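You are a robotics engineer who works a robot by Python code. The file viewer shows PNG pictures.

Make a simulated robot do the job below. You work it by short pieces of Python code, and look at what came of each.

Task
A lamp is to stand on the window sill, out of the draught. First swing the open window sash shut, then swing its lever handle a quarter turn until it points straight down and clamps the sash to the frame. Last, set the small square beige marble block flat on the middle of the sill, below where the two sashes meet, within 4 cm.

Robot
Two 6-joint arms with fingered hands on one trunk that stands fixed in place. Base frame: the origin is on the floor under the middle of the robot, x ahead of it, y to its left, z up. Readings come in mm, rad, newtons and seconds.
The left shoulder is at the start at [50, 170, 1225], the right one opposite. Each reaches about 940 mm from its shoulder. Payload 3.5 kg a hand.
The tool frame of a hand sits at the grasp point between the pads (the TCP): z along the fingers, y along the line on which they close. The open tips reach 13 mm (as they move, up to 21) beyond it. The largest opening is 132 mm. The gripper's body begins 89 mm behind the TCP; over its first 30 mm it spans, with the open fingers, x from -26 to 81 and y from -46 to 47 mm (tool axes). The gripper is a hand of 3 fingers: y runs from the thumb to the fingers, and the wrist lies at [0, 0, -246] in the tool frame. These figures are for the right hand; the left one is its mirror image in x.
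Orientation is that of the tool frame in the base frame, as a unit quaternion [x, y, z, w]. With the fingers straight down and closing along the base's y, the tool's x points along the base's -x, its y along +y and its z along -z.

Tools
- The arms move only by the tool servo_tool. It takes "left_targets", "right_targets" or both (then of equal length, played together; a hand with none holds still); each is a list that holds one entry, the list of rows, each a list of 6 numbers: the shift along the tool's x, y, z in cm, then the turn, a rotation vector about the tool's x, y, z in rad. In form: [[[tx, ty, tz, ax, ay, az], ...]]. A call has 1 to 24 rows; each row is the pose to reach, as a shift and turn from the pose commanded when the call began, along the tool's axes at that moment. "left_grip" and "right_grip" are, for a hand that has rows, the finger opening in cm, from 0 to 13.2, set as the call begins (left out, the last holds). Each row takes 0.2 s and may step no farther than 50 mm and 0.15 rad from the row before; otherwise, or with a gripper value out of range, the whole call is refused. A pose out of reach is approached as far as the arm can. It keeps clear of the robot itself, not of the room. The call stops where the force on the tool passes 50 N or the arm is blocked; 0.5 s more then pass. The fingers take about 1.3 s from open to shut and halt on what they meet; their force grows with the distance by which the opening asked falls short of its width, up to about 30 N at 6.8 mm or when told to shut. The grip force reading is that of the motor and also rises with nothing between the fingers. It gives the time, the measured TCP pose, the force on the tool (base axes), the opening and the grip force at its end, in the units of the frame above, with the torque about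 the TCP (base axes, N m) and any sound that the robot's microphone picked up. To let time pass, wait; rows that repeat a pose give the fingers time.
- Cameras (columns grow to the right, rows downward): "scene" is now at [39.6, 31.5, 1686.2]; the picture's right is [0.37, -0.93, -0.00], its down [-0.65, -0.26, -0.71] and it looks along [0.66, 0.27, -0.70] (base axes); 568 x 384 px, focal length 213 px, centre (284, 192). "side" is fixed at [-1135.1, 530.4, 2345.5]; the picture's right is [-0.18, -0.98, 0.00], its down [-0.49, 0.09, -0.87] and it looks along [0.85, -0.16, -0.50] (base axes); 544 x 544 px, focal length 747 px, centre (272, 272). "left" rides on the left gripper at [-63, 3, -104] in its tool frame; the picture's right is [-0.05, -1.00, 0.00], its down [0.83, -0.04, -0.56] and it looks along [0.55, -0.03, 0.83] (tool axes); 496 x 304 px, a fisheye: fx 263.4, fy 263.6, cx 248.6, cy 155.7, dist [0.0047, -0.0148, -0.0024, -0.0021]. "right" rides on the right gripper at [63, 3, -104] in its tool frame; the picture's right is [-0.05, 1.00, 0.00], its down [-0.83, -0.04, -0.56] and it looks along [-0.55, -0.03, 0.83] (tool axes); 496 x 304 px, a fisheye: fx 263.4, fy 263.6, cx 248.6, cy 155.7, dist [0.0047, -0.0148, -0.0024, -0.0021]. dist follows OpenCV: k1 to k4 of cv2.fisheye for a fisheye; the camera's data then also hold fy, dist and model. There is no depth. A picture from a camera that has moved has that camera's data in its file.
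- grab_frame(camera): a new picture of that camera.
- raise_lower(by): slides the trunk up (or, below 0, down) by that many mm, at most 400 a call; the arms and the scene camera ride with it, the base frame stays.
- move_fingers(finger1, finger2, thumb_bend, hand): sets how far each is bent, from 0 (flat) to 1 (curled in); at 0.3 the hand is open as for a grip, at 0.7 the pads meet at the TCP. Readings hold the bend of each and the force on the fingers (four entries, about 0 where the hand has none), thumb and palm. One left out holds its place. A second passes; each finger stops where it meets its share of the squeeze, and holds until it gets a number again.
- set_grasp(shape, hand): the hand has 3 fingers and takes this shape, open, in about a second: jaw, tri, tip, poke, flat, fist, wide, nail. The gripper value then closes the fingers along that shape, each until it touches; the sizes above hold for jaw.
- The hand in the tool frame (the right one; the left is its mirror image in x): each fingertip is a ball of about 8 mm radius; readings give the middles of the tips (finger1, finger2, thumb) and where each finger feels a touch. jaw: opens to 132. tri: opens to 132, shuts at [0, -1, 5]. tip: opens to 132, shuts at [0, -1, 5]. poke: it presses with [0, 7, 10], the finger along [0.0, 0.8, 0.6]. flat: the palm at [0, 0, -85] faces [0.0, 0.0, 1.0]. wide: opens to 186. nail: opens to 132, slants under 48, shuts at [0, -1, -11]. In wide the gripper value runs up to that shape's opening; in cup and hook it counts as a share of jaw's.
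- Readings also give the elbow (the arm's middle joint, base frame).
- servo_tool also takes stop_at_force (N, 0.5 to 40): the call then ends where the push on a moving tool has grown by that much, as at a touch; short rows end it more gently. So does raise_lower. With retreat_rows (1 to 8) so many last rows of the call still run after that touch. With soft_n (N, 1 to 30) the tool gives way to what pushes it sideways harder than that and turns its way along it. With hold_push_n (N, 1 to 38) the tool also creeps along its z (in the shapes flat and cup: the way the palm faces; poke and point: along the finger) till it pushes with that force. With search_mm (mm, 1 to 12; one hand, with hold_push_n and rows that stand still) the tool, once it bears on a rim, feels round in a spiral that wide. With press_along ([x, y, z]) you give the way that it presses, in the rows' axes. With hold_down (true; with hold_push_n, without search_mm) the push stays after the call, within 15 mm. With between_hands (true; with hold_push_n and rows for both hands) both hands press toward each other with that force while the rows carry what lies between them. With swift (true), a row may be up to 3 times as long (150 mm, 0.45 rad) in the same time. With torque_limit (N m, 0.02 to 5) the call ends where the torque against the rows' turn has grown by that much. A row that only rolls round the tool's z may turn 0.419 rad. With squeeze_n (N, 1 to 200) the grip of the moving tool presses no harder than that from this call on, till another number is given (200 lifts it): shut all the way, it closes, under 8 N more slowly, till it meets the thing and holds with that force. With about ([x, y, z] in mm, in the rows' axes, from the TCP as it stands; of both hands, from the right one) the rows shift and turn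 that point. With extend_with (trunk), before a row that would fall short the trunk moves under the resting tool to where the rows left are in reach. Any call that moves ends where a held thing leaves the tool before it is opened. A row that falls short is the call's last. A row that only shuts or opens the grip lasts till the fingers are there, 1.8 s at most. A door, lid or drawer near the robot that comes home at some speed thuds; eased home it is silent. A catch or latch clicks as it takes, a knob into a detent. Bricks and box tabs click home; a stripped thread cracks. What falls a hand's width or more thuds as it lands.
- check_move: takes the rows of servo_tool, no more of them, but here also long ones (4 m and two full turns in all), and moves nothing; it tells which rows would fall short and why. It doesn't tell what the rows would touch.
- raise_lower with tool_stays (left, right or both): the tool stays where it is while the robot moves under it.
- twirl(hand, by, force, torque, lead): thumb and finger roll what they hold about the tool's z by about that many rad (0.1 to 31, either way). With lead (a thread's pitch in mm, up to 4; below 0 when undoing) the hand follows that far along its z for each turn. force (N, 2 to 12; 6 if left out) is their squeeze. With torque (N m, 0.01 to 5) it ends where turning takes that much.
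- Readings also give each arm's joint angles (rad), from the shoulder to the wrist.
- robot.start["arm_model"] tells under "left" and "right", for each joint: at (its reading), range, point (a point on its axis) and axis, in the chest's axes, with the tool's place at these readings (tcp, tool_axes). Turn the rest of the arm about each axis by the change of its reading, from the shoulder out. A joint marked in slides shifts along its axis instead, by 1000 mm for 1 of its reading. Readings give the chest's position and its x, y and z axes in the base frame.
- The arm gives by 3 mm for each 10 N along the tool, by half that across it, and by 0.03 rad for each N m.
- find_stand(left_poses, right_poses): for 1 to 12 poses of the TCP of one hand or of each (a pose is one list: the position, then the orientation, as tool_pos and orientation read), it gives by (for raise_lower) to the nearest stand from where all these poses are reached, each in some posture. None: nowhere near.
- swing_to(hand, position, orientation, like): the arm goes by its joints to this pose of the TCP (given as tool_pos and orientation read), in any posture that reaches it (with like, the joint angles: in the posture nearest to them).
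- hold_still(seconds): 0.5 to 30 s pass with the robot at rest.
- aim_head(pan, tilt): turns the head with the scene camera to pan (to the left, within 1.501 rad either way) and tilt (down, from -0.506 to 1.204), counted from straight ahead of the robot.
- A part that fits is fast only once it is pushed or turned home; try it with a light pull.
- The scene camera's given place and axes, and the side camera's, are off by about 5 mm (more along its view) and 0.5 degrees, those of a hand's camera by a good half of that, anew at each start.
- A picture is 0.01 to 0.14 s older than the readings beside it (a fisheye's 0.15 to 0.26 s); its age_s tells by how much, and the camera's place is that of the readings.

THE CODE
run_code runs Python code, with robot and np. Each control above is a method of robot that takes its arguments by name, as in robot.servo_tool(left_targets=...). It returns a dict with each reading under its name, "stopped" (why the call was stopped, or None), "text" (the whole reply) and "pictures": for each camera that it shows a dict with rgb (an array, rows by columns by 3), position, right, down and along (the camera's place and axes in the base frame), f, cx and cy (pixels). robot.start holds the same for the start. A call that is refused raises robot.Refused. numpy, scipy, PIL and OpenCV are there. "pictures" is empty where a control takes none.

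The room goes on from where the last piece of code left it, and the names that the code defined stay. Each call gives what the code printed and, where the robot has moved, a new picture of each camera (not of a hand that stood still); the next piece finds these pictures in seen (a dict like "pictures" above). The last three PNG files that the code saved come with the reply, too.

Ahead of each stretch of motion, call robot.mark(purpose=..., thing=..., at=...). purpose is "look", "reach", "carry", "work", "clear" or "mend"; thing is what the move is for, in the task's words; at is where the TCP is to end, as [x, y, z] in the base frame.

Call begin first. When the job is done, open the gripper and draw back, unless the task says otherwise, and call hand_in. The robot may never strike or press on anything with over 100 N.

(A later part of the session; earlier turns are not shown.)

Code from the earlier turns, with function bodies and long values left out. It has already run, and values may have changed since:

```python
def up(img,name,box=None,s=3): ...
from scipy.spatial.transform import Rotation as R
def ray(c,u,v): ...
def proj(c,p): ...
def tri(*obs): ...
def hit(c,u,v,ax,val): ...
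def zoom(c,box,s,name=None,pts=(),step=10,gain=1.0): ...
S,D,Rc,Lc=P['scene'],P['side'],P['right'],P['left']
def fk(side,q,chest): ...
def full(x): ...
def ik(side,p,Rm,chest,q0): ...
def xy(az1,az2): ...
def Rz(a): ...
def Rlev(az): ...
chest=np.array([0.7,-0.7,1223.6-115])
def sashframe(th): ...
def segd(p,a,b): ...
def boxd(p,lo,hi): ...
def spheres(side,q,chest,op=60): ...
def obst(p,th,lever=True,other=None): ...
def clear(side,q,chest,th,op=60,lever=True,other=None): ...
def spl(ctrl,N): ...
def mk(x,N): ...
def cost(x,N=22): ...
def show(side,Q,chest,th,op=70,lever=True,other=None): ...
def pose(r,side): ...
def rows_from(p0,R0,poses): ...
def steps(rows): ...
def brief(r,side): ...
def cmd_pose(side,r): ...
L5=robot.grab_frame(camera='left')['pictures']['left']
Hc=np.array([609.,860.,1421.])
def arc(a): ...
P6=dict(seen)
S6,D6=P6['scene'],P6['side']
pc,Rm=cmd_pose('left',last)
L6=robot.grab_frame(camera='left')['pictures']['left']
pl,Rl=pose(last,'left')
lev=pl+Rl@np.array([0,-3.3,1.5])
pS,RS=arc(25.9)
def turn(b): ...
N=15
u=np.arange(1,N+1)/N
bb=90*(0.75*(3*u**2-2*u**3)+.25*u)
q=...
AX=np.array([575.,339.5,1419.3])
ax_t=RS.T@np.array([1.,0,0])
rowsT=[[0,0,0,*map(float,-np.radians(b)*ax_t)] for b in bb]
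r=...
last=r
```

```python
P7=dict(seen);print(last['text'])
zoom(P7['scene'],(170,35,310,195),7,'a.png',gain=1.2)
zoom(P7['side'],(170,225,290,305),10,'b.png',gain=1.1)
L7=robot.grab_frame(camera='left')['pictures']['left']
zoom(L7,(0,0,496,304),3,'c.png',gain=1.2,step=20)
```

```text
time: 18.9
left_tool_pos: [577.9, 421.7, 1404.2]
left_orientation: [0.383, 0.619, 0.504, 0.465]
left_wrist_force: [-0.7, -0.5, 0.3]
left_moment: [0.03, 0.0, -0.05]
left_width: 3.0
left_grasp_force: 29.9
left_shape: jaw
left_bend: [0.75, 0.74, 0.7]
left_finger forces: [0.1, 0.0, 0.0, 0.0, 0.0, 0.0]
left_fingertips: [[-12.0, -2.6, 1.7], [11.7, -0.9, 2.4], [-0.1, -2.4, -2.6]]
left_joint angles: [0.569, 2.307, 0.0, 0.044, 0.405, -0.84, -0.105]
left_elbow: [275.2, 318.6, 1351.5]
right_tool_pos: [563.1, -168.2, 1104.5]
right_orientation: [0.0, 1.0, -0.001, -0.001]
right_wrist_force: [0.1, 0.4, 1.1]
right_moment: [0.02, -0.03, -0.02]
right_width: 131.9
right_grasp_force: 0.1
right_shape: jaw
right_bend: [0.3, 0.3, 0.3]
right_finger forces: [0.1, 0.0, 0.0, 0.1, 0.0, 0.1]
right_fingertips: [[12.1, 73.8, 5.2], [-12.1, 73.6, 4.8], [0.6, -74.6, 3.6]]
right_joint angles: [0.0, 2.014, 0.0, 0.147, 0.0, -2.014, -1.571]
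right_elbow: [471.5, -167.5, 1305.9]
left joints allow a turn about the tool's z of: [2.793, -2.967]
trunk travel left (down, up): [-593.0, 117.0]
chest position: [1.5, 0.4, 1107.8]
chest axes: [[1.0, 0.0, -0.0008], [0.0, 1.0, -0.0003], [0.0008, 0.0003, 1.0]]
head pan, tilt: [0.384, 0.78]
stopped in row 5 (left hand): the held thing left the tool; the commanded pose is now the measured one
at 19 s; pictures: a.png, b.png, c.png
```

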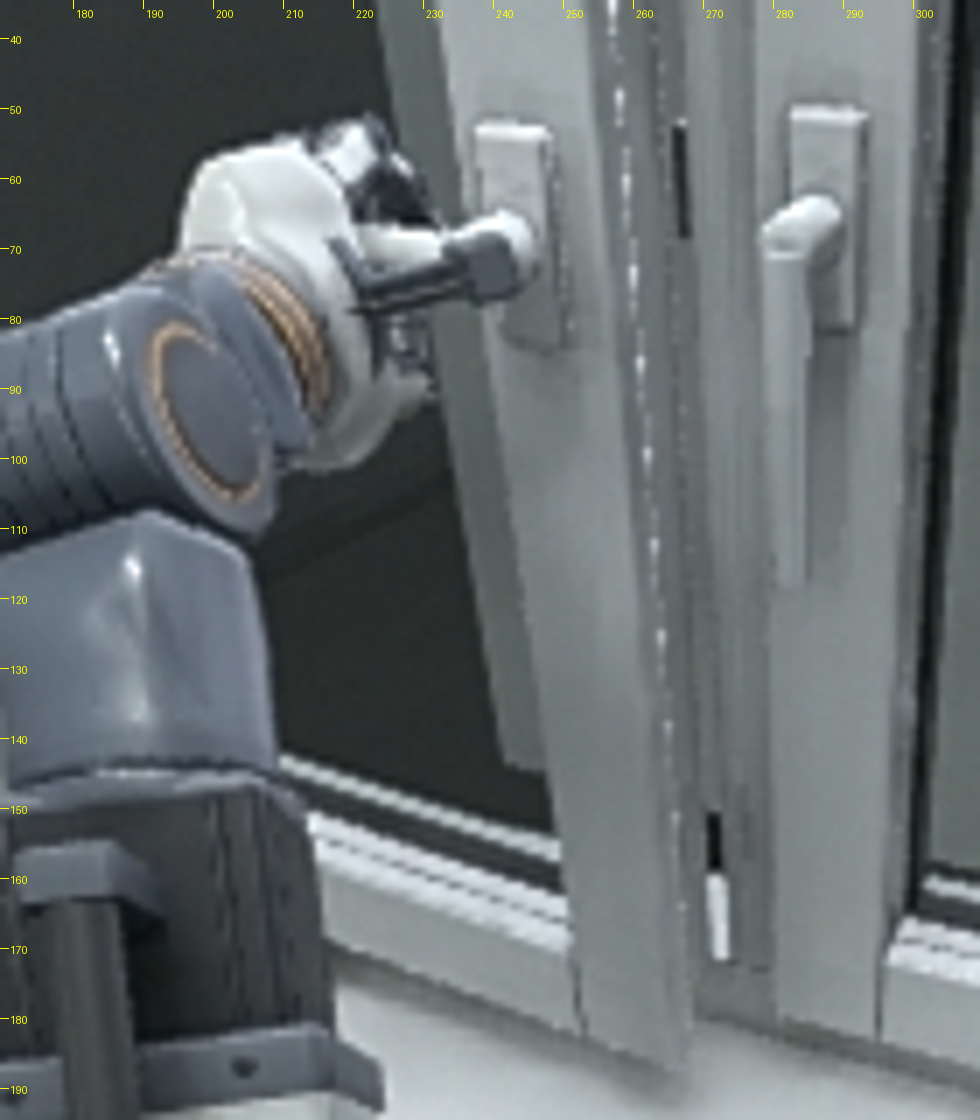

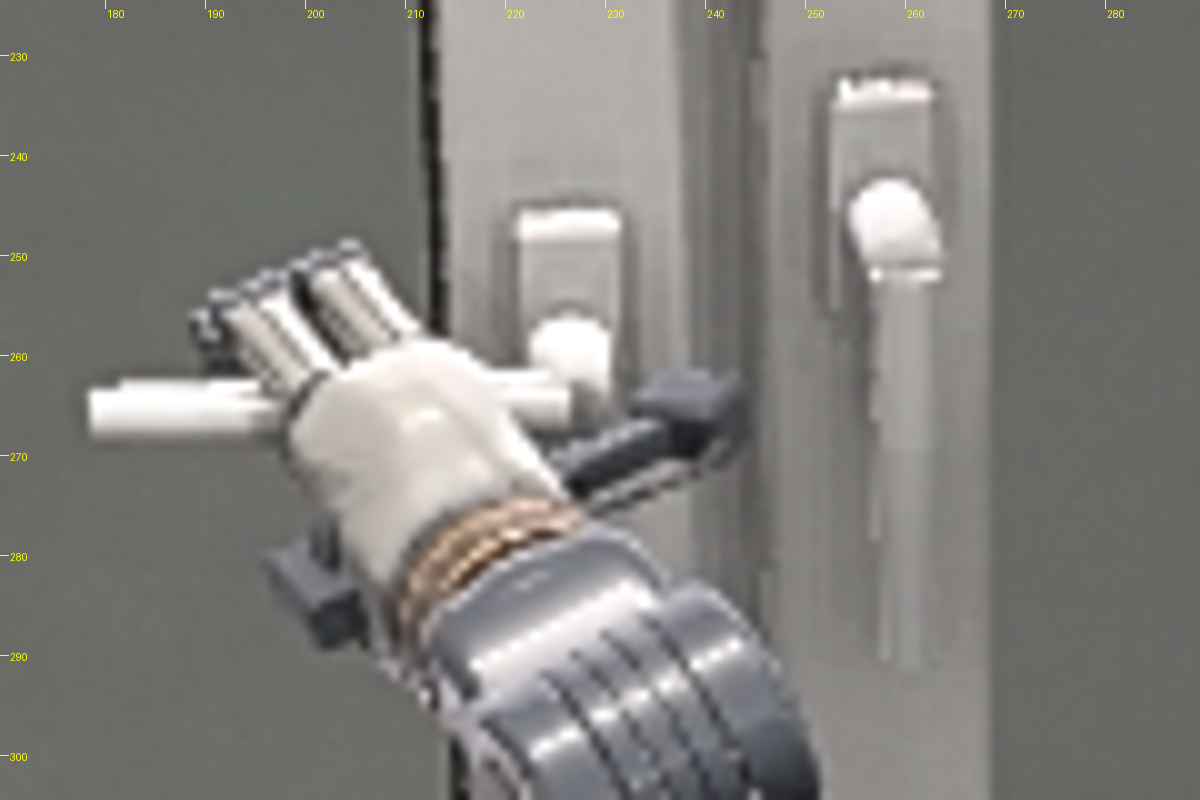

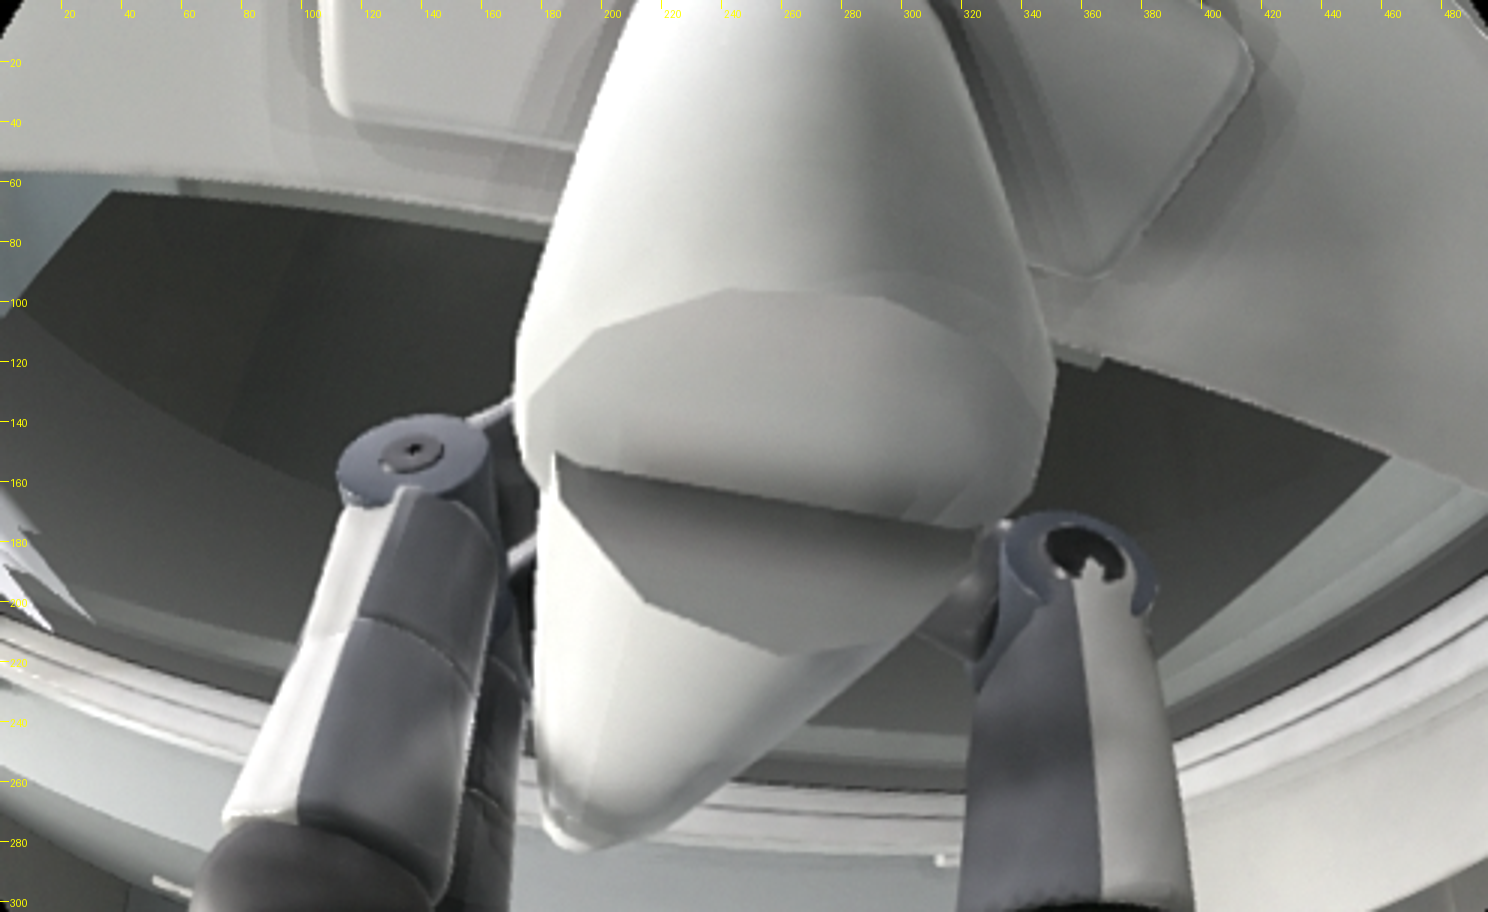

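```python
S7,D7=P7['scene'],P7['side']
a=tri((S7,242.7,53),(D7,226.3,246.7));print(a,hit(D7,226.3,246.7,2,1449.5),hit(S7,242.7,53,2,1449.5))
print('tip',hit(D7,178.5,265.5,2,1418),'elbow',hit(D7,226.5,264.3,2,1418))
# lever from hand cam: tip front edge, compared with the earlier view
print('handcam tip ray', hit(L7,192,283,2,1421))
for x in (520,524,528,532): print(x,hit(L7,192,283,0,x-6.5))
pl,Rl=pose(last,'left');print(cmd_pose('left',last)[0],pl)
```

```text
(array([ 545. ,  340.5, 1449.2]), [0.2, 0.2]) [ 544.7  340.5 1449.5] [ 542.9  339.4 1449.5]
tip [ 525.1  465.6 1418. ] elbow [ 509.4  345.5 1418. ]
handcam tip ray [ 523.   466.4 1421. ]
520 [ 513.5  421.6 1422.7]
524 [ 517.5  440.6 1422. ]
528 [ 521.5  459.6 1421.3]
532 [ 525.5  478.5 1420.6]
[ 577.82663091  421.71587336 1404.93196049] [ 577.9  421.7 1404.2]
at 19 s; pictures: scene, side
```

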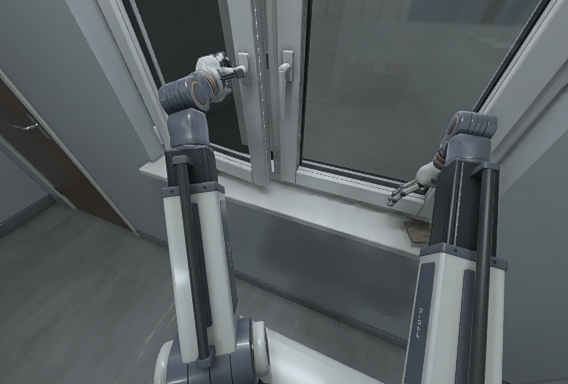

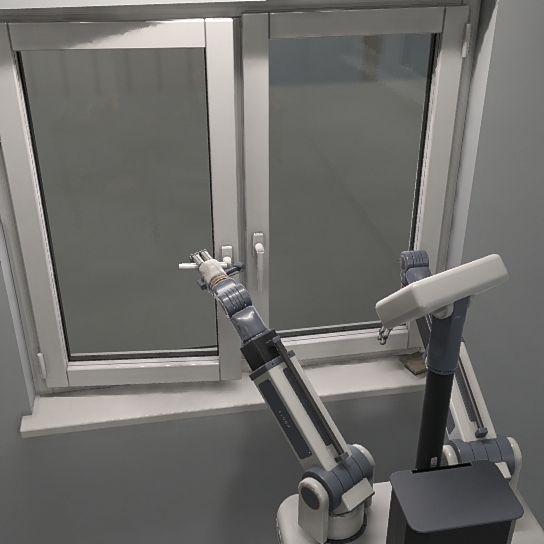

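```python
from scipy.spatial.transform import Slerp
pc=np.array([577.85,421.7,1404.6]);Rc0=pose(last,'left')[1]
azg=-6.4-0.8;Rg=Rlev(azg);LEV=np.array([525.3,440.3,1419.]);G3=LEV-7*Rg[:,2]
sl=Slerp([0,1],R.from_matrix([Rc0,Rg]))
fr=[0.02,.08,.22,.45,.7,.9,1.0];fz=[.2,.5,.8,1,1,1,1];fo=[.05,.18,.38,.6,.8,.94,1]
ps=[]
for a,b,c in zip(fr,fz,fo):
    p=pc+(G3-pc)*np.array([a,c,b]);ps.append((p,sl(c).as_matrix()))
rows=rows_from(pc,Rc0,ps);print(steps(rows)[:2],G3)
print(robot.check_move(left_targets=[rows])['text'])
s_,n_=sashframe(np.radians(6.4))
for p,Rm in [(pc,Rc0)]+ps:
    print([ (Rm.T@(LEV-s_*k-p)).round() for k in (-94,-30,0,25)])
robot.mark(purpose='mend',thing='lever handle',at=G3.round(1).tolist())
r=robot.servo_tool(left_targets=[rows],left_grip=4.0);brief(r,'left');last=r
```

```text
(array([ 3.3,  6.1, 10.2, 14.6, 15.4, 12.2,  6.1]), array([0.022, 0.058, 0.09 , 0.099, 0.09 , 0.063, 0.027])) [ 518.35519709  441.17733263 1419.        ]
every row is in reach
left fingertips at the last pose, as now bent (base frame): [[518.0, 429.0, 1417.0], [522.0, 453.0, 1418.0], [516.0, 441.0, 1417.0]]
[array([-56.,  -1., -81.]), array([  2.,  12., -58.]), array([ 29.,  18., -46.]), array([ 52.,  22., -37.])]
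[array([-58.,  -3., -79.]), array([  0.,   9., -57.]), array([ 28.,  14., -46.]), array([ 51.,  19., -37.])]
[array([-65.,  -6., -73.]), array([ -5.,   4., -53.]), array([ 23.,   9., -44.]), array([ 47.,  13., -36.])]
[array([-75.,  -8., -60.]), array([-13.,   0., -45.]), array([ 16.,   4., -38.]), array([ 40.,   7., -32.])]
[array([-85.,  -7., -39.]), array([-22.,  -2., -30.]), array([  8.,   0., -26.]), array([ 32.,   2., -22.])]
[array([-91.,  -4., -17.]), array([-27.,  -1., -13.]), array([  3.,   0., -11.]), array([27.,  1., -9.])]
[array([-94.,  -1.,   0.]), array([-30.,  -0.,   1.]), array([0., 0., 1.]), array([25.,  0.,  1.])]
[array([-94.,   0.,   8.]), array([-30.,  -0.,   7.]), array([ 0., -0.,  7.]), array([25., -0.,  7.])]
stopped None t 20.7 chest [1.4, 0.6, 1107.9]
  tool_pos [518.1, 439.9, 1419.0]
  orientation [0.53, 0.465, 0.469, 0.531]
  wrist_force [-0.6, -0.1, -0.6]
  moment [-0.01, -0.01, 0.01]
  width 39.5
  grasp_force 0.1
  finger forces [0.1, 0.0, 0.0, 0.1, 0.0, 0.0]
  joint angles [0.935, 2.264, 0.0, 0.068, 1.234, -1.183, -0.817]
["left joints allow a turn about the tool's z of: [2.094, -3.84]"]
at 21 s; pictures: scene, left, side
```

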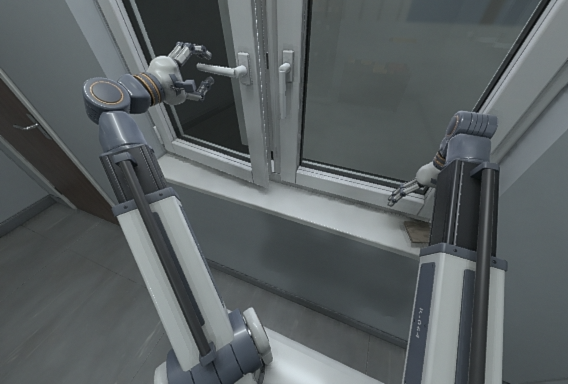

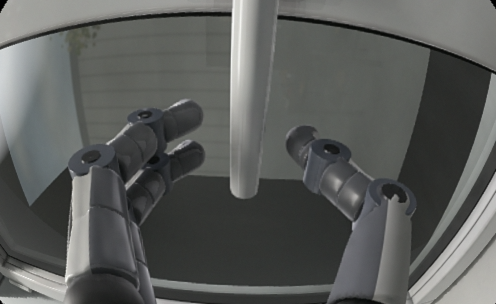

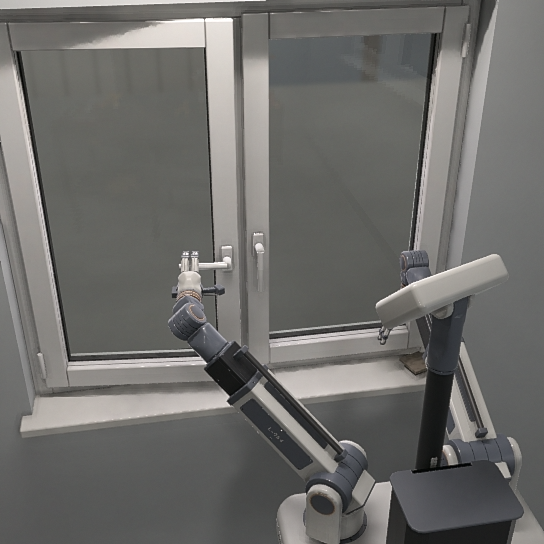

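```python
P8=dict(seen);L8=robot.grab_frame(camera='left')['pictures']['left']
pl,Rl=pose(last,'left');tips=[pl+Rl@np.array(t) for t in last['left_fingertips']]
t=tri((L7,192,283),(L8,243.5,197.5));print('tip front edge',t,Rl.T@(t[0]-pl))
def edges(c,v,u0=215,u1=300):
    g=np.asarray(c['rgb']).astype(float).mean(2)[v-1:v+2].mean(0);return g[u0:u1].round().astype(int)
for c in (L5,L6,L8):
    print([ (v,) for v in (60,)], edges(c,60))
zoom(L8,(130,0,370,230),5,'a.png',gain=1.3,pts=tips+[pl+Rl@np.array([x,0,7]) for x in (-50,-25,0,25)])
zoom(P8['scene'],(140,30,260,115),9,'b.png',gain=1.2)
```

```text
tip front edge (array([ 524.8,  475. , 1420.7]), [0.0, 0.0]) [35.6716724   1.57126331  2.2029343 ]
[(60,)] [ 86  86  87  87  88  87  87  88  87  88  88  89  90  88  88  89  88  85
  86 143 220 221 194 186 186 185 184 183 181 176 172 167 163 159 155 151
 146 142 135 129 122 117 109 102  96  91  88  86  86  85  84  83  83  82
  81  80  80  79  78  78  78  77  77  88 105 111 117 110  96  85  85  85
  85  85  85  84  85  85  85  86  85  85  85  85  85]
[(60,)] [ 95  95  95  95  94  95  94  94  95  95  95  95  95  96  95  90 104 204
 223 210 197 197 197 196 197 198 199 194 192 192 187 184 177 172 170 167
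 164 161 157 153 149 144 139 134 128 123 116 110 106 101  98  95  96  96
  96  97  96  97  96  97  97  98  98 100 104 107 125 104  88  87  89  86
  85  85  85  84  84  84  84  84  84  84  84  84  84]
[(60,)] [ 88  88  88  88  88  88  89  89  89  89  89  89  89  86  82 125 225 206
 197 195 195 193 201 220 219 194 187 183 179 173 166 162 158 153 148 141
 135 127 119 111 101  95  91  89  91  91  91  90  90  90  91  90  90  89
  92 102 110 111 101  86  87  87  87  86  86  86  86  85  85  84  85  86
  84  84  84  85  85  85  84  85  84  85  85  84  85]
at 21 s; pictures: a.png, b.png
```

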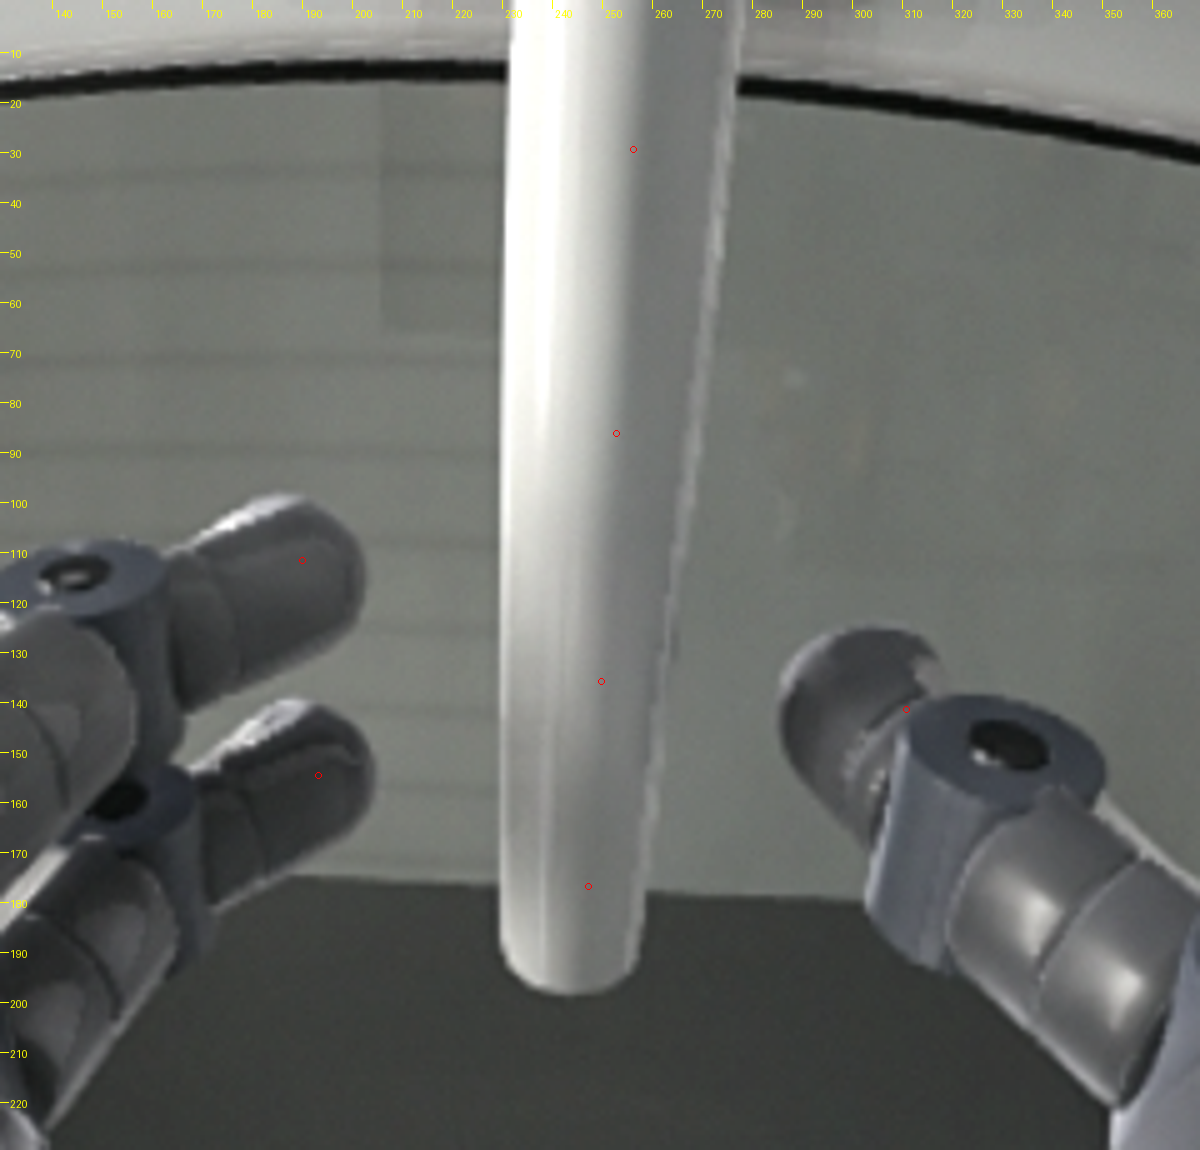

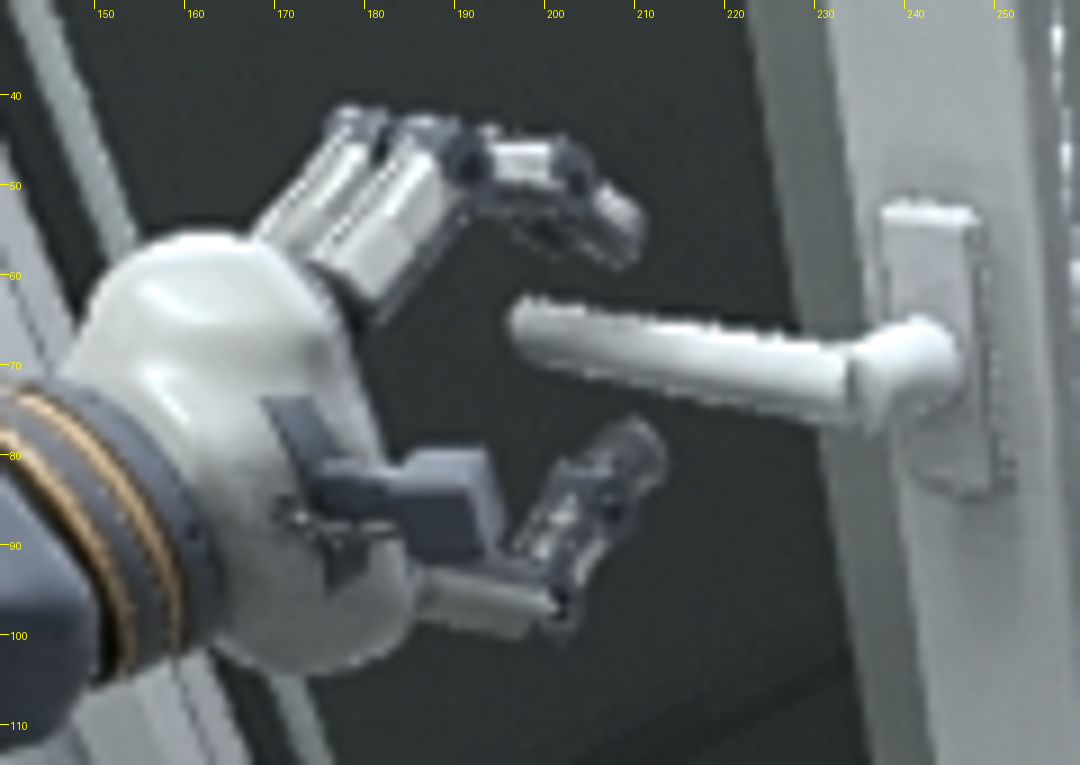

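```python
robot.mark(purpose='mend',thing='lever handle',at=G3.round(1).tolist())
r=robot.raise_lower(by=-62,tool_stays='left');brief(r,'left');last=r;print(r['right_tool_pos'])
pc,Rm=cmd_pose('left',r);print(pc,G3)
chest=np.array([1,0,1223.6-177])
```

```text
stopped None t 22.4 chest [0.6, 0.1, 1046.4]
  tool_pos [518.6, 440.1, 1418.7]
  orientation [0.53, 0.466, 0.469, 0.532]
  wrist_force [-0.1, -0.4, 0.3]
  moment [-0.01, -0.02, -0.01]
  width 39.5
  grasp_force 0.1
  finger forces [0.0, 0.1, 0.1, 0.0, 0.0, 0.0]
  joint angles [0.934, 2.351, 0.0, 0.108, 1.201, -1.213, -0.726]
[]
[562.9, -169.4, 1042.3]
[ 518.14976426  441.90879934 1418.2409903 ] [ 518.35519709  441.17733263 1419.        ]
at 22 s; pictures: scene, right, side
```

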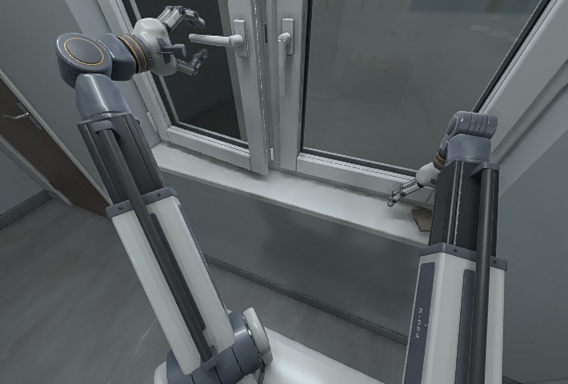

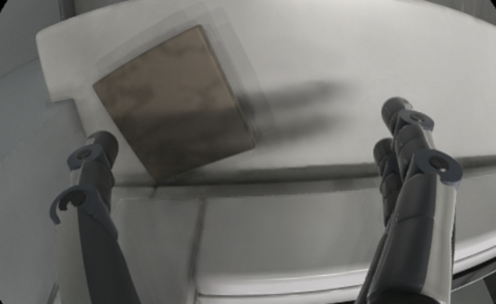

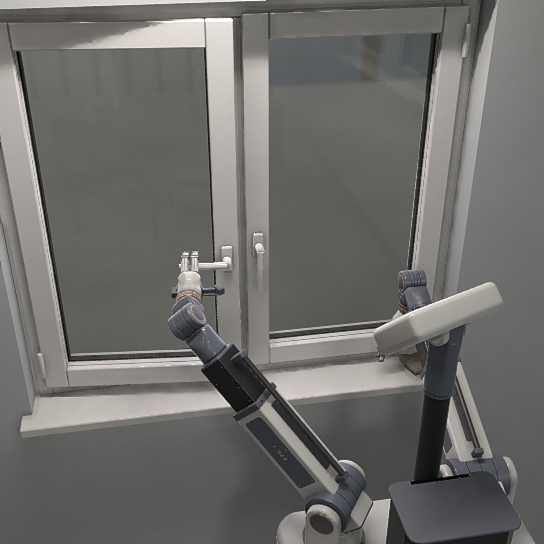

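```python
P9=dict(seen)
robot.mark(purpose='mend',thing='lever handle',at=G3.round(1).tolist())
r=robot.servo_tool(left_targets=[[[0,0,0,0,0,0]]],left_grip=0.0);brief(r,'left');last=r
print(r.get('left_touch'),r['left_fingertips'],r['left_bend'],r.get('left_mean force'))
```

```text
stopped None t 24.7 chest [0.8, 0.1, 1046.4]
  tool_pos [519.8, 441.6, 1417.8]
  orientation [0.53, 0.466, 0.469, 0.532]
  wrist_force [1.6, -0.1, 0.0]
  moment [0.01, -0.05, -0.01]
  width 14.0
  grasp_force 29.7
  finger forces [12.9, 13.9, 0.0, 0.0, 27.6, 0.1]
  joint angles [0.934, 2.351, 0.0, 0.108, 1.201, -1.211, -0.728]
["left joints allow a turn about the tool's z of: [2.269, -3.665]"]
[[-11.0, 7.5, 5.2], [11.7, 8.4, 5.5], [0.8, -9.3, 4.1]] [[-11.9, 12.8, 4.4], [11.8, 13.6, 4.9], [0.5, -14.3, 2.8]] [0.67, 0.67, 0.66] [0.52, -0.2, 0.16]
at 25 s; pictures: scene, left, side
```

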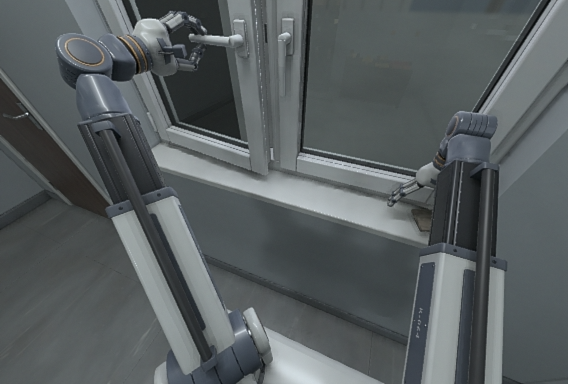

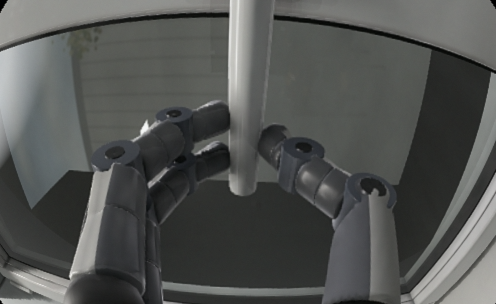

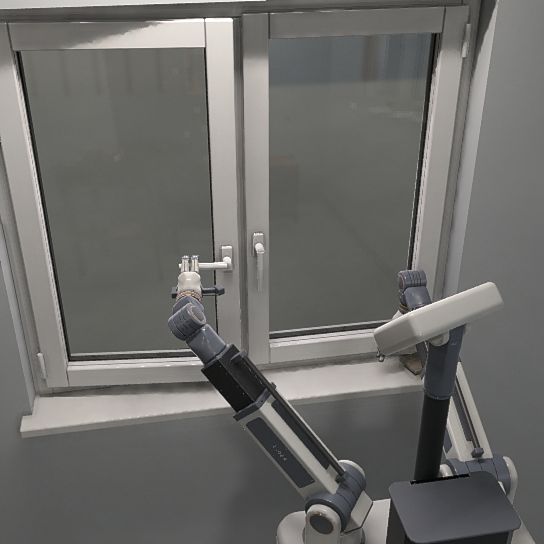

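```python
p_a=np.array([518.2,441.6,1418.3])
def arc2(a): return Hc+Rz(a)@(p_a-Hc),Rz(a)@Rg
aa=[.5,1.2,1.9,2.6,3.3,4.0,4.7,5.3,5.8,6.2,6.5,6.75,6.95]
rows=rows_from(*arc2(0),[arc2(a) for a in aa]);print(arc2(6.95)[0])
robot.mark(purpose='work',thing='open window sash',at=arc2(6.7)[0].round(1).tolist())
r=robot.servo_tool(left_targets=[rows],stop_at_force=8);brief(r,'left');last=r
print(r.get('left_touch'),r['left_fingertips'],r['left_bend'],r.get('left_mean force'))
zoom(seen['side'],(170,215,290,300),10,'b.png',gain=1.1)
```

```text
[ 569.49489967  433.68726614 1418.3       ]
stopped None t 27.8 chest [0.4, 0.2, 1046.4]
  tool_pos [566.7, 433.4, 1418.1]
  orientation [0.501, 0.5, 0.499, 0.5]
  wrist_force [-3.9, 1.3, -0.1]
  moment [0.02, 0.0, 0.01]
  width 14.0
  grasp_force 30.2
  finger forces [13.3, 13.4, 0.0, 0.0, 30.4, 0.0]
  joint angles [0.771, 2.351, 0.0, 0.112, 0.948, -1.038, -0.616]
["left joints allow a turn about the tool's z of: [2.269, -3.491]"]
[[-12.3, 8.3, 5.2], [12.0, 7.8, 5.1], [0.8, -8.4, 4.6]] [[-12.6, 13.6, 3.6], [11.8, 13.6, 4.9], [0.5, -14.3, 2.8]] [0.67, 0.67, 0.66] None
at 28 s; pictures: scene, left, side, b.png
```

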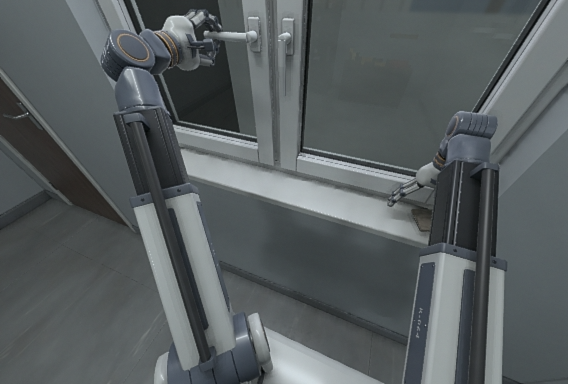

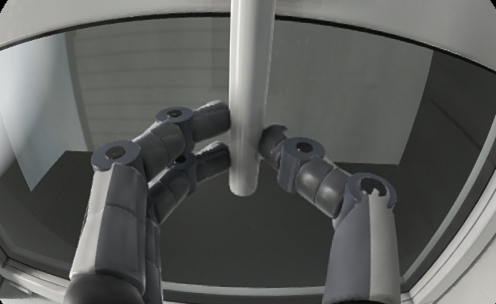

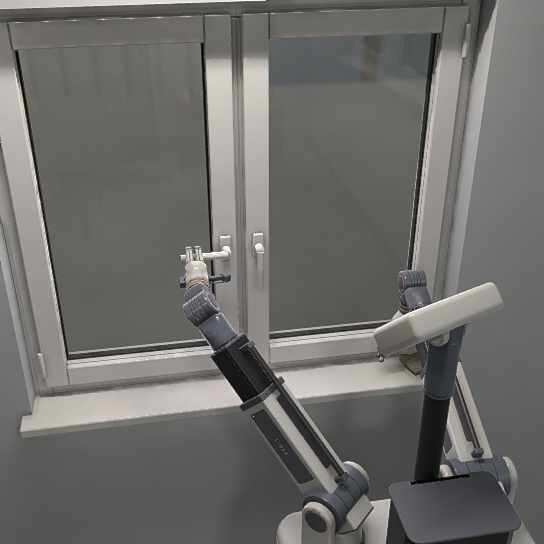

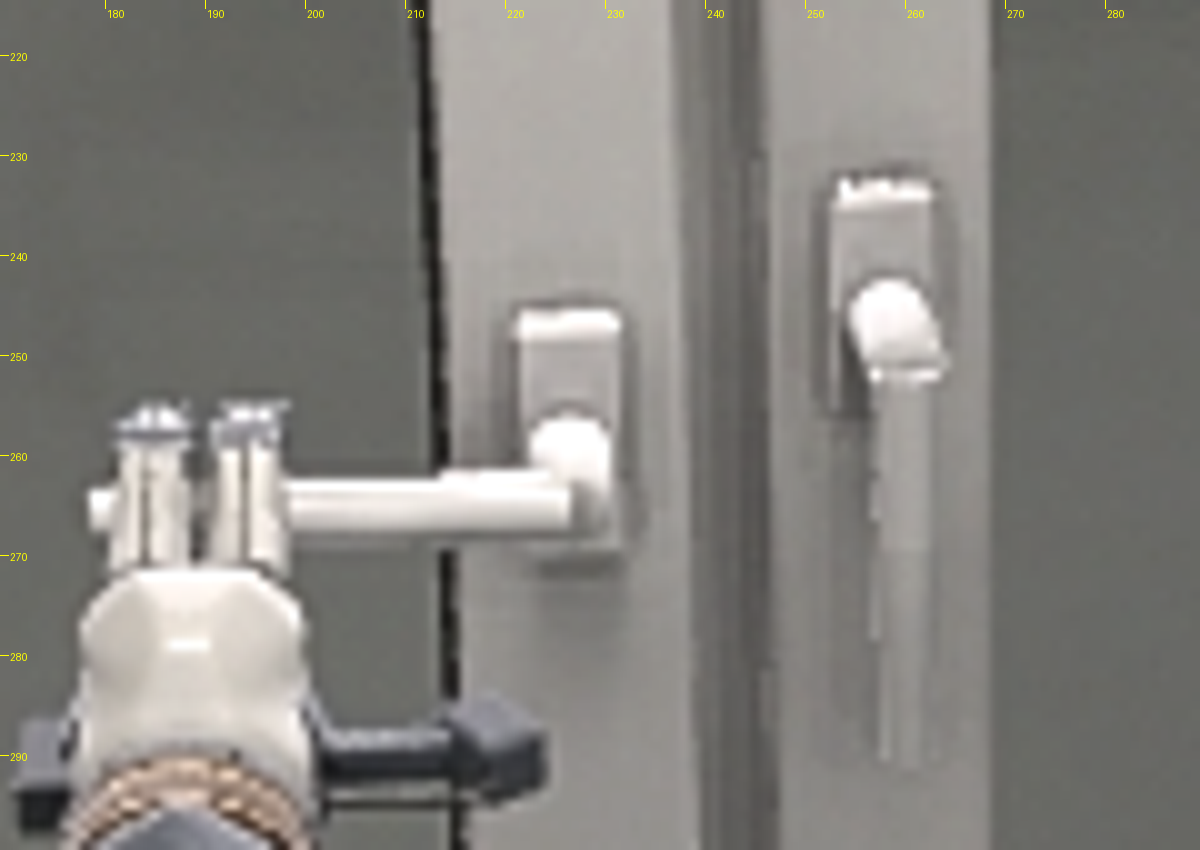

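```python
pS,RS=arc2(6.95);AX=np.array([570.,339.5,1418.0])
def turn(b,dx=0.8):
    M=R.from_euler('x',-b,degrees=True).as_matrix();return AX+M@(pS-AX)+np.array([dx,0,0]),M@RS
rows=rows_from(pS,RS,[turn(b) for b in (1.5,3.5,5.5,7.5,9.5,11.5,14,16.5,19,22)])
robot.mark(purpose='work',thing='lever handle',at=turn(90)[0].round(1).tolist())
r=robot.servo_tool(left_targets=[rows],stop_at_force=17);brief(r,'left');last=r
print(r.get('left_touch'),r['left_fingertips'],r['left_bend'],r.get('left_mean force'))
print(R.from_matrix(pose(r,'left')[1]@RS.T).as_rotvec(degrees=True))
zoom(robot.grab_frame(camera='side')['pictures']['side'],(170,215,290,300),10,'b.png',gain=1.1)
```

```text
stopped stopped in row 6 (left hand): the force on the tool changed by as much as was asked; the commanded pose now lies on the row's line, as far along as the tool got t 29.4 chest [0.1, -0.1, 1046.1]
  tool_pos [566.9, 432.2, 1415.1]
  orientation [0.464, 0.521, 0.476, 0.536]
  wrist_force [-4.0, -0.7, 0.0]
  moment [0.1, -0.01, 0.02]
  width 14.7
  grasp_force 30.4
  finger forces [13.4, 15.6, 0.0, 0.0, 29.4, 0.0]
  joint angles [0.77, 2.337, 0.0, 0.103, 0.97, -1.005, -0.52]
["left joints allow a turn about the tool's z of: [2.443, -3.491]", "stopped in row 6 (left hand): the force on the tool changed by as much as was asked; the commanded pose now lies on the row's line, as far along as the tool got"]
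[[-10.5, 10.1, 4.8], [12.3, 13.4, 5.7], [-1.6, -6.3, 3.7]] [[-11.8, 15.2, 5.0], [12.2, 18.0, 5.5], [0.6, -10.7, 2.1]] [0.66, 0.64, 0.67] None
[-6.7089565  -1.53281232  0.07776095]
at 29 s; pictures: scene, left, side, b.png
```

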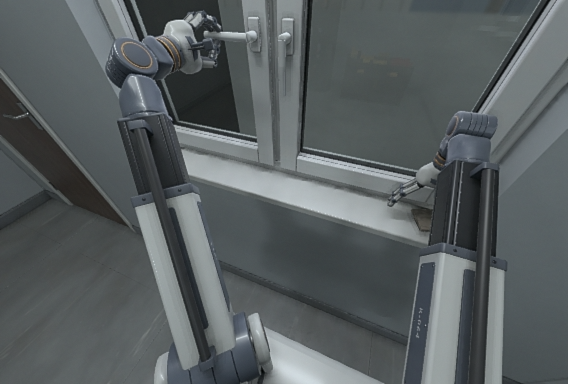

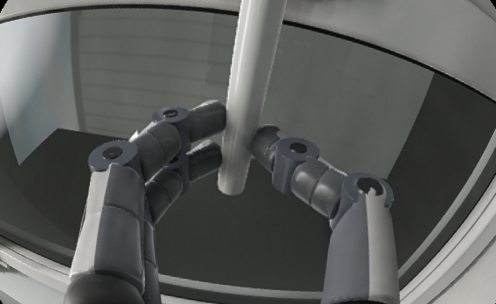

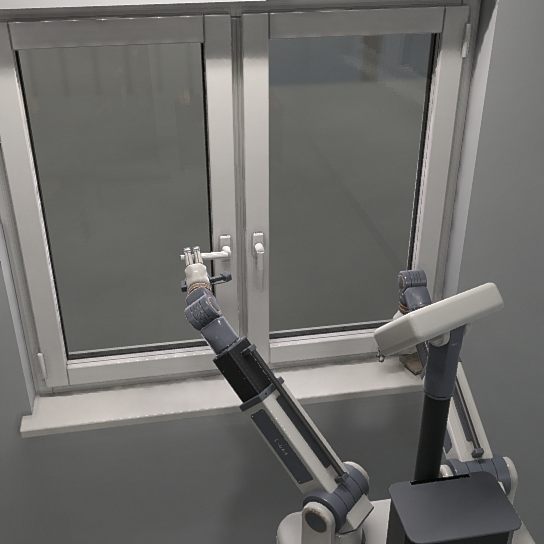

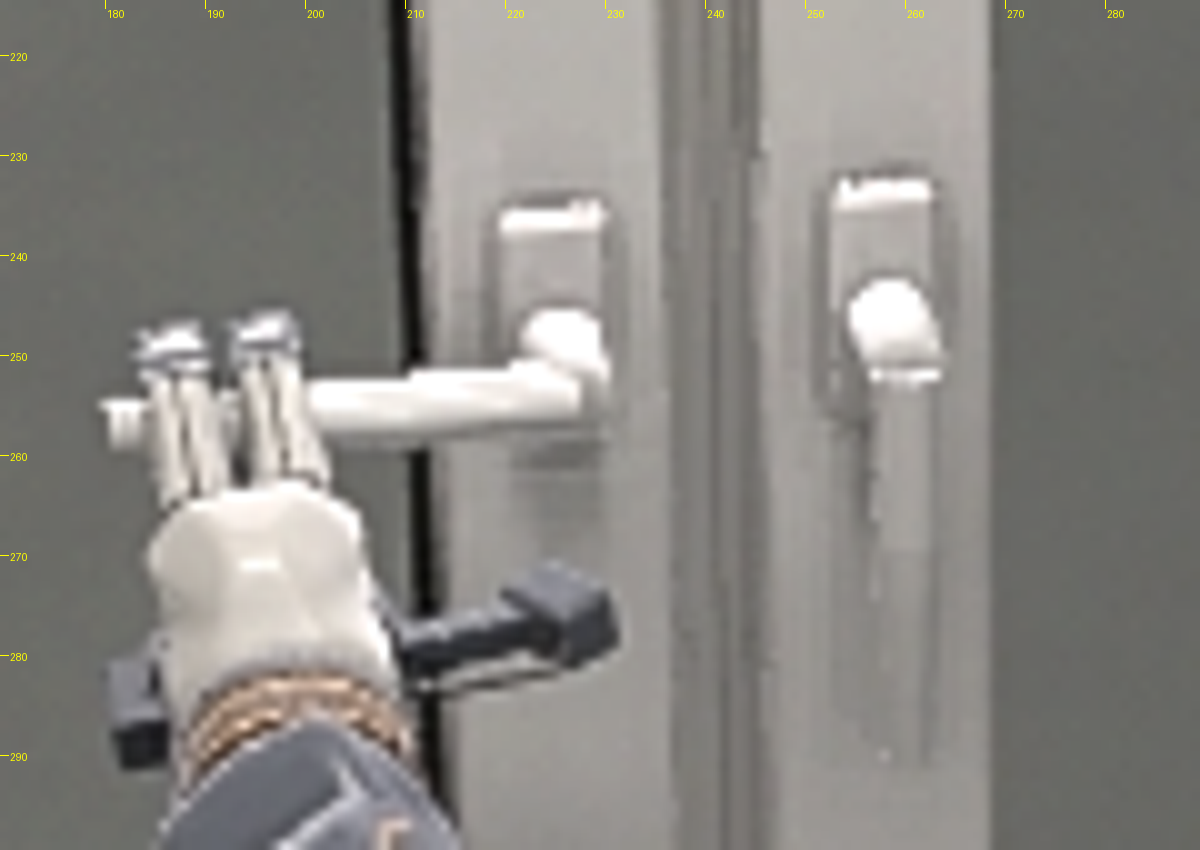

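```python
pc,Rm=cmd_pose('left',last);print(pc)
def turn2(b,bo,dx=0.3):
    M=R.from_euler('x',-b,degrees=True).as_matrix();return AX+M@(pS-AX)+np.array([dx,0,0]),R.from_euler('x',-bo,degrees=True).as_matrix()@RS
ps=[turn2(b,bo) for b,bo in [(3.5,6.3),(5.5,5.8),(7.2,5.3),(8.7,5),(10,5),(10,5),(10,5)]]
rows=rows_from(pc,Rm,ps);print(np.round(rows,3))
robot.mark(purpose='work',thing='lever handle',at=turn(90)[0].round(1).tolist())
r=robot.servo_tool(left_targets=[rows]);brief(r,'left');last=r
print(r.get('left_touch'),r['left_fingertips'],r['left_bend'],r.get('left_mean force'))
print(R.from_matrix(pose(r,'left')[1]@RS.T).as_rotvec(degrees=True),ps[-1][0])
zoom(robot.grab_frame(camera='side')['pictures']['side'],(170,215,290,300),10,'b.png',gain=1.1)
```

```text
[ 569.66744919  432.79893781 1413.47904126]
[[ 8.400e-02 -8.400e-02  1.000e-02  2.700e-02  0.000e+00  7.000e-03]
 [ 9.700e-02 -4.120e-01  1.000e-03  2.700e-02 -0.000e+00  1.600e-02]
 [ 1.000e-01 -6.920e-01 -6.000e-03  2.700e-02 -0.000e+00  2.400e-02]
 [ 9.500e-02 -9.380e-01 -1.300e-02  2.700e-02 -0.000e+00  3.000e-02]
 [ 8.600e-02 -1.152e+00 -1.800e-02  2.700e-02 -0.000e+00  3.000e-02]
 [ 8.600e-02 -1.152e+00 -1.800e-02  2.700e-02 -0.000e+00  3.000e-02]
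 [ 8.600e-02 -1.152e+00 -1.800e-02  2.700e-02 -0.000e+00  3.000e-02]]
stopped None t 30.9 chest [-0.7, -0.3, 1046.4]
  tool_pos [566.8, 433.0, 1411.2]
  orientation [0.473, 0.518, 0.478, 0.528]
  wrist_force [-3.7, 0.9, 17.6]
  moment [0.05, -0.17, -0.01]
  width 13.4
  grasp_force 29.7
  finger forces [18.9, 18.6, 0.0, 0.0, 17.7, 0.0]
  joint angles [0.773, 2.334, 0.0, 0.101, 0.97, -1.019, -0.548]
["left joints allow a turn about the tool's z of: [2.443, -3.491]"]
[[-10.9, 13.9, 6.9], [11.8, 16.4, 7.2], [-0.3, 0.0, 2.7]] [[-11.8, 18.7, 6.3], [12.2, 21.1, 7.0], [-0.8, -5.5, -0.4]] [0.63, 0.62, 0.69] [-3.45, 0.68, 18.3]
[-5.44891361 -0.8481749  -0.03688017] [ 569.79489967  432.30844439 1401.9399952 ]
at 31 s; pictures: scene, left, side, b.png
```

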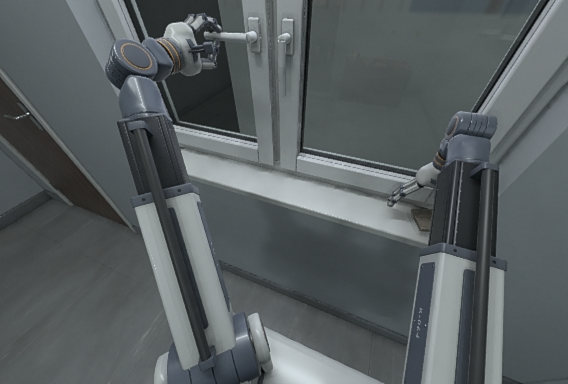

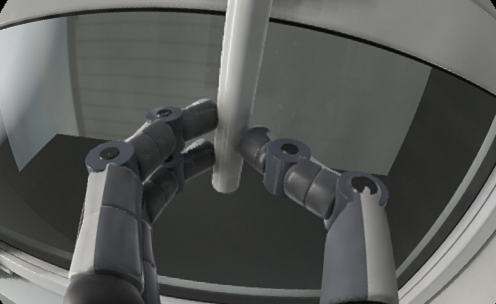

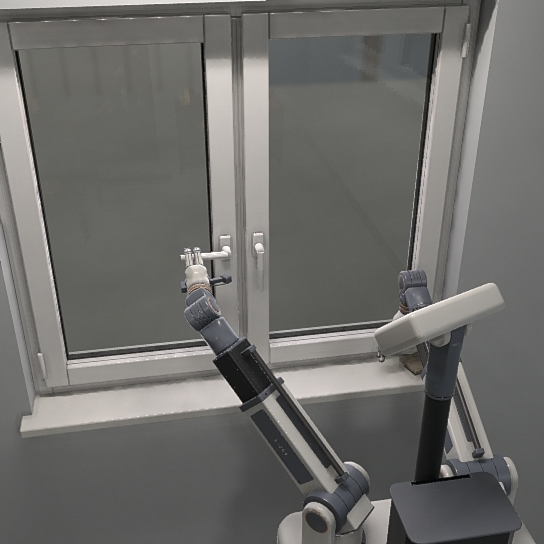

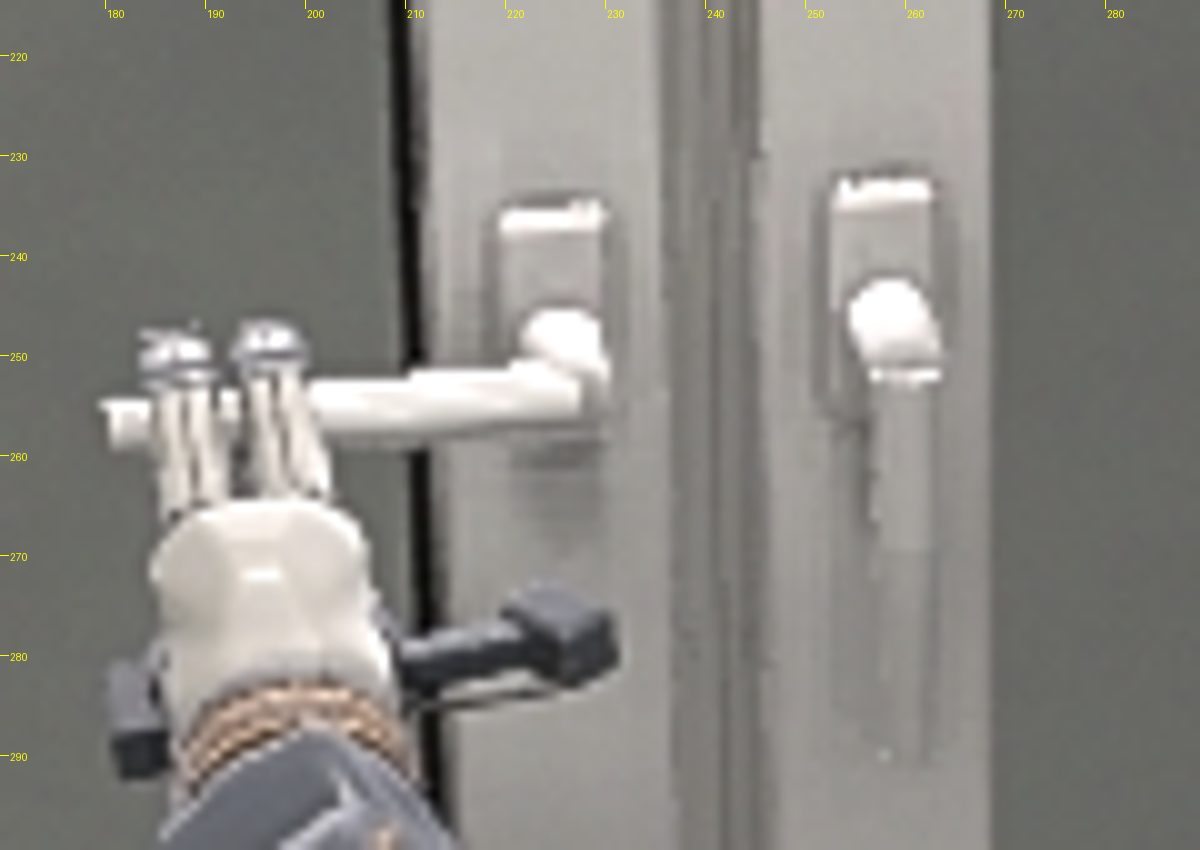

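```python
cur=turn2(10,5)
ps=[turn2(b,bo,dx) for b,bo,dx in [(10,5,1.8),(10.5,4.7,3.3),(12,4.4,3.3),(13.5,4,3.3),(15,4,3.3),(15,4,3.3),(15,4,3.3)]]
rows=rows_from(*cur,ps);cur=ps[-1]
robot.mark(purpose='work',thing='lever handle',at=turn(90)[0].round(1).tolist())
r=robot.servo_tool(left_targets=[rows]);brief(r,'left');last=r
print(r.get('left_touch'),r['left_fingertips'],r['left_bend'],r.get('left_mean force'))
print(R.from_matrix(pose(r,'left')[1]@RS.T).as_rotvec(degrees=True),ps[-1][0])
zoom(robot.grab_frame(camera='side')['pictures']['side'],(170,215,290,300),10,'b.png',gain=1.1)
```

```text
stopped None t 32.4 chest [-2.2, -0.2, 1046.0]
  tool_pos [565.6, 430.8, 1407.3]
  orientation [0.476, 0.514, 0.487, 0.522]
  wrist_force [-6.7, 4.6, 29.0]
  moment [0.01, -0.26, 0.02]
  width 13.0
  grasp_force 29.8
  finger forces [20.5, 21.7, 0.0, 0.0, 14.2, 0.0]
  joint angles [0.766, 2.328, 0.0, 0.098, 0.96, -1.002, -0.562]
["left joints allow a turn about the tool's z of: [2.443, -3.491]"]
[[-10.7, 16.9, 7.2], [11.4, 19.2, 7.7], [-2.6, 2.7, 3.4]] [[-12.0, 22.1, 6.7], [11.5, 24.4, 7.5], [0.0, 0.3, -2.7]] [0.61, 0.6, 0.71] [-6.7, 4.66, 28.38]
[-4.18506957 -1.07952128  0.42177308] [ 572.79489967  430.55555859 1393.91231946]
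at 32 s; pictures: scene, side, b.png
```

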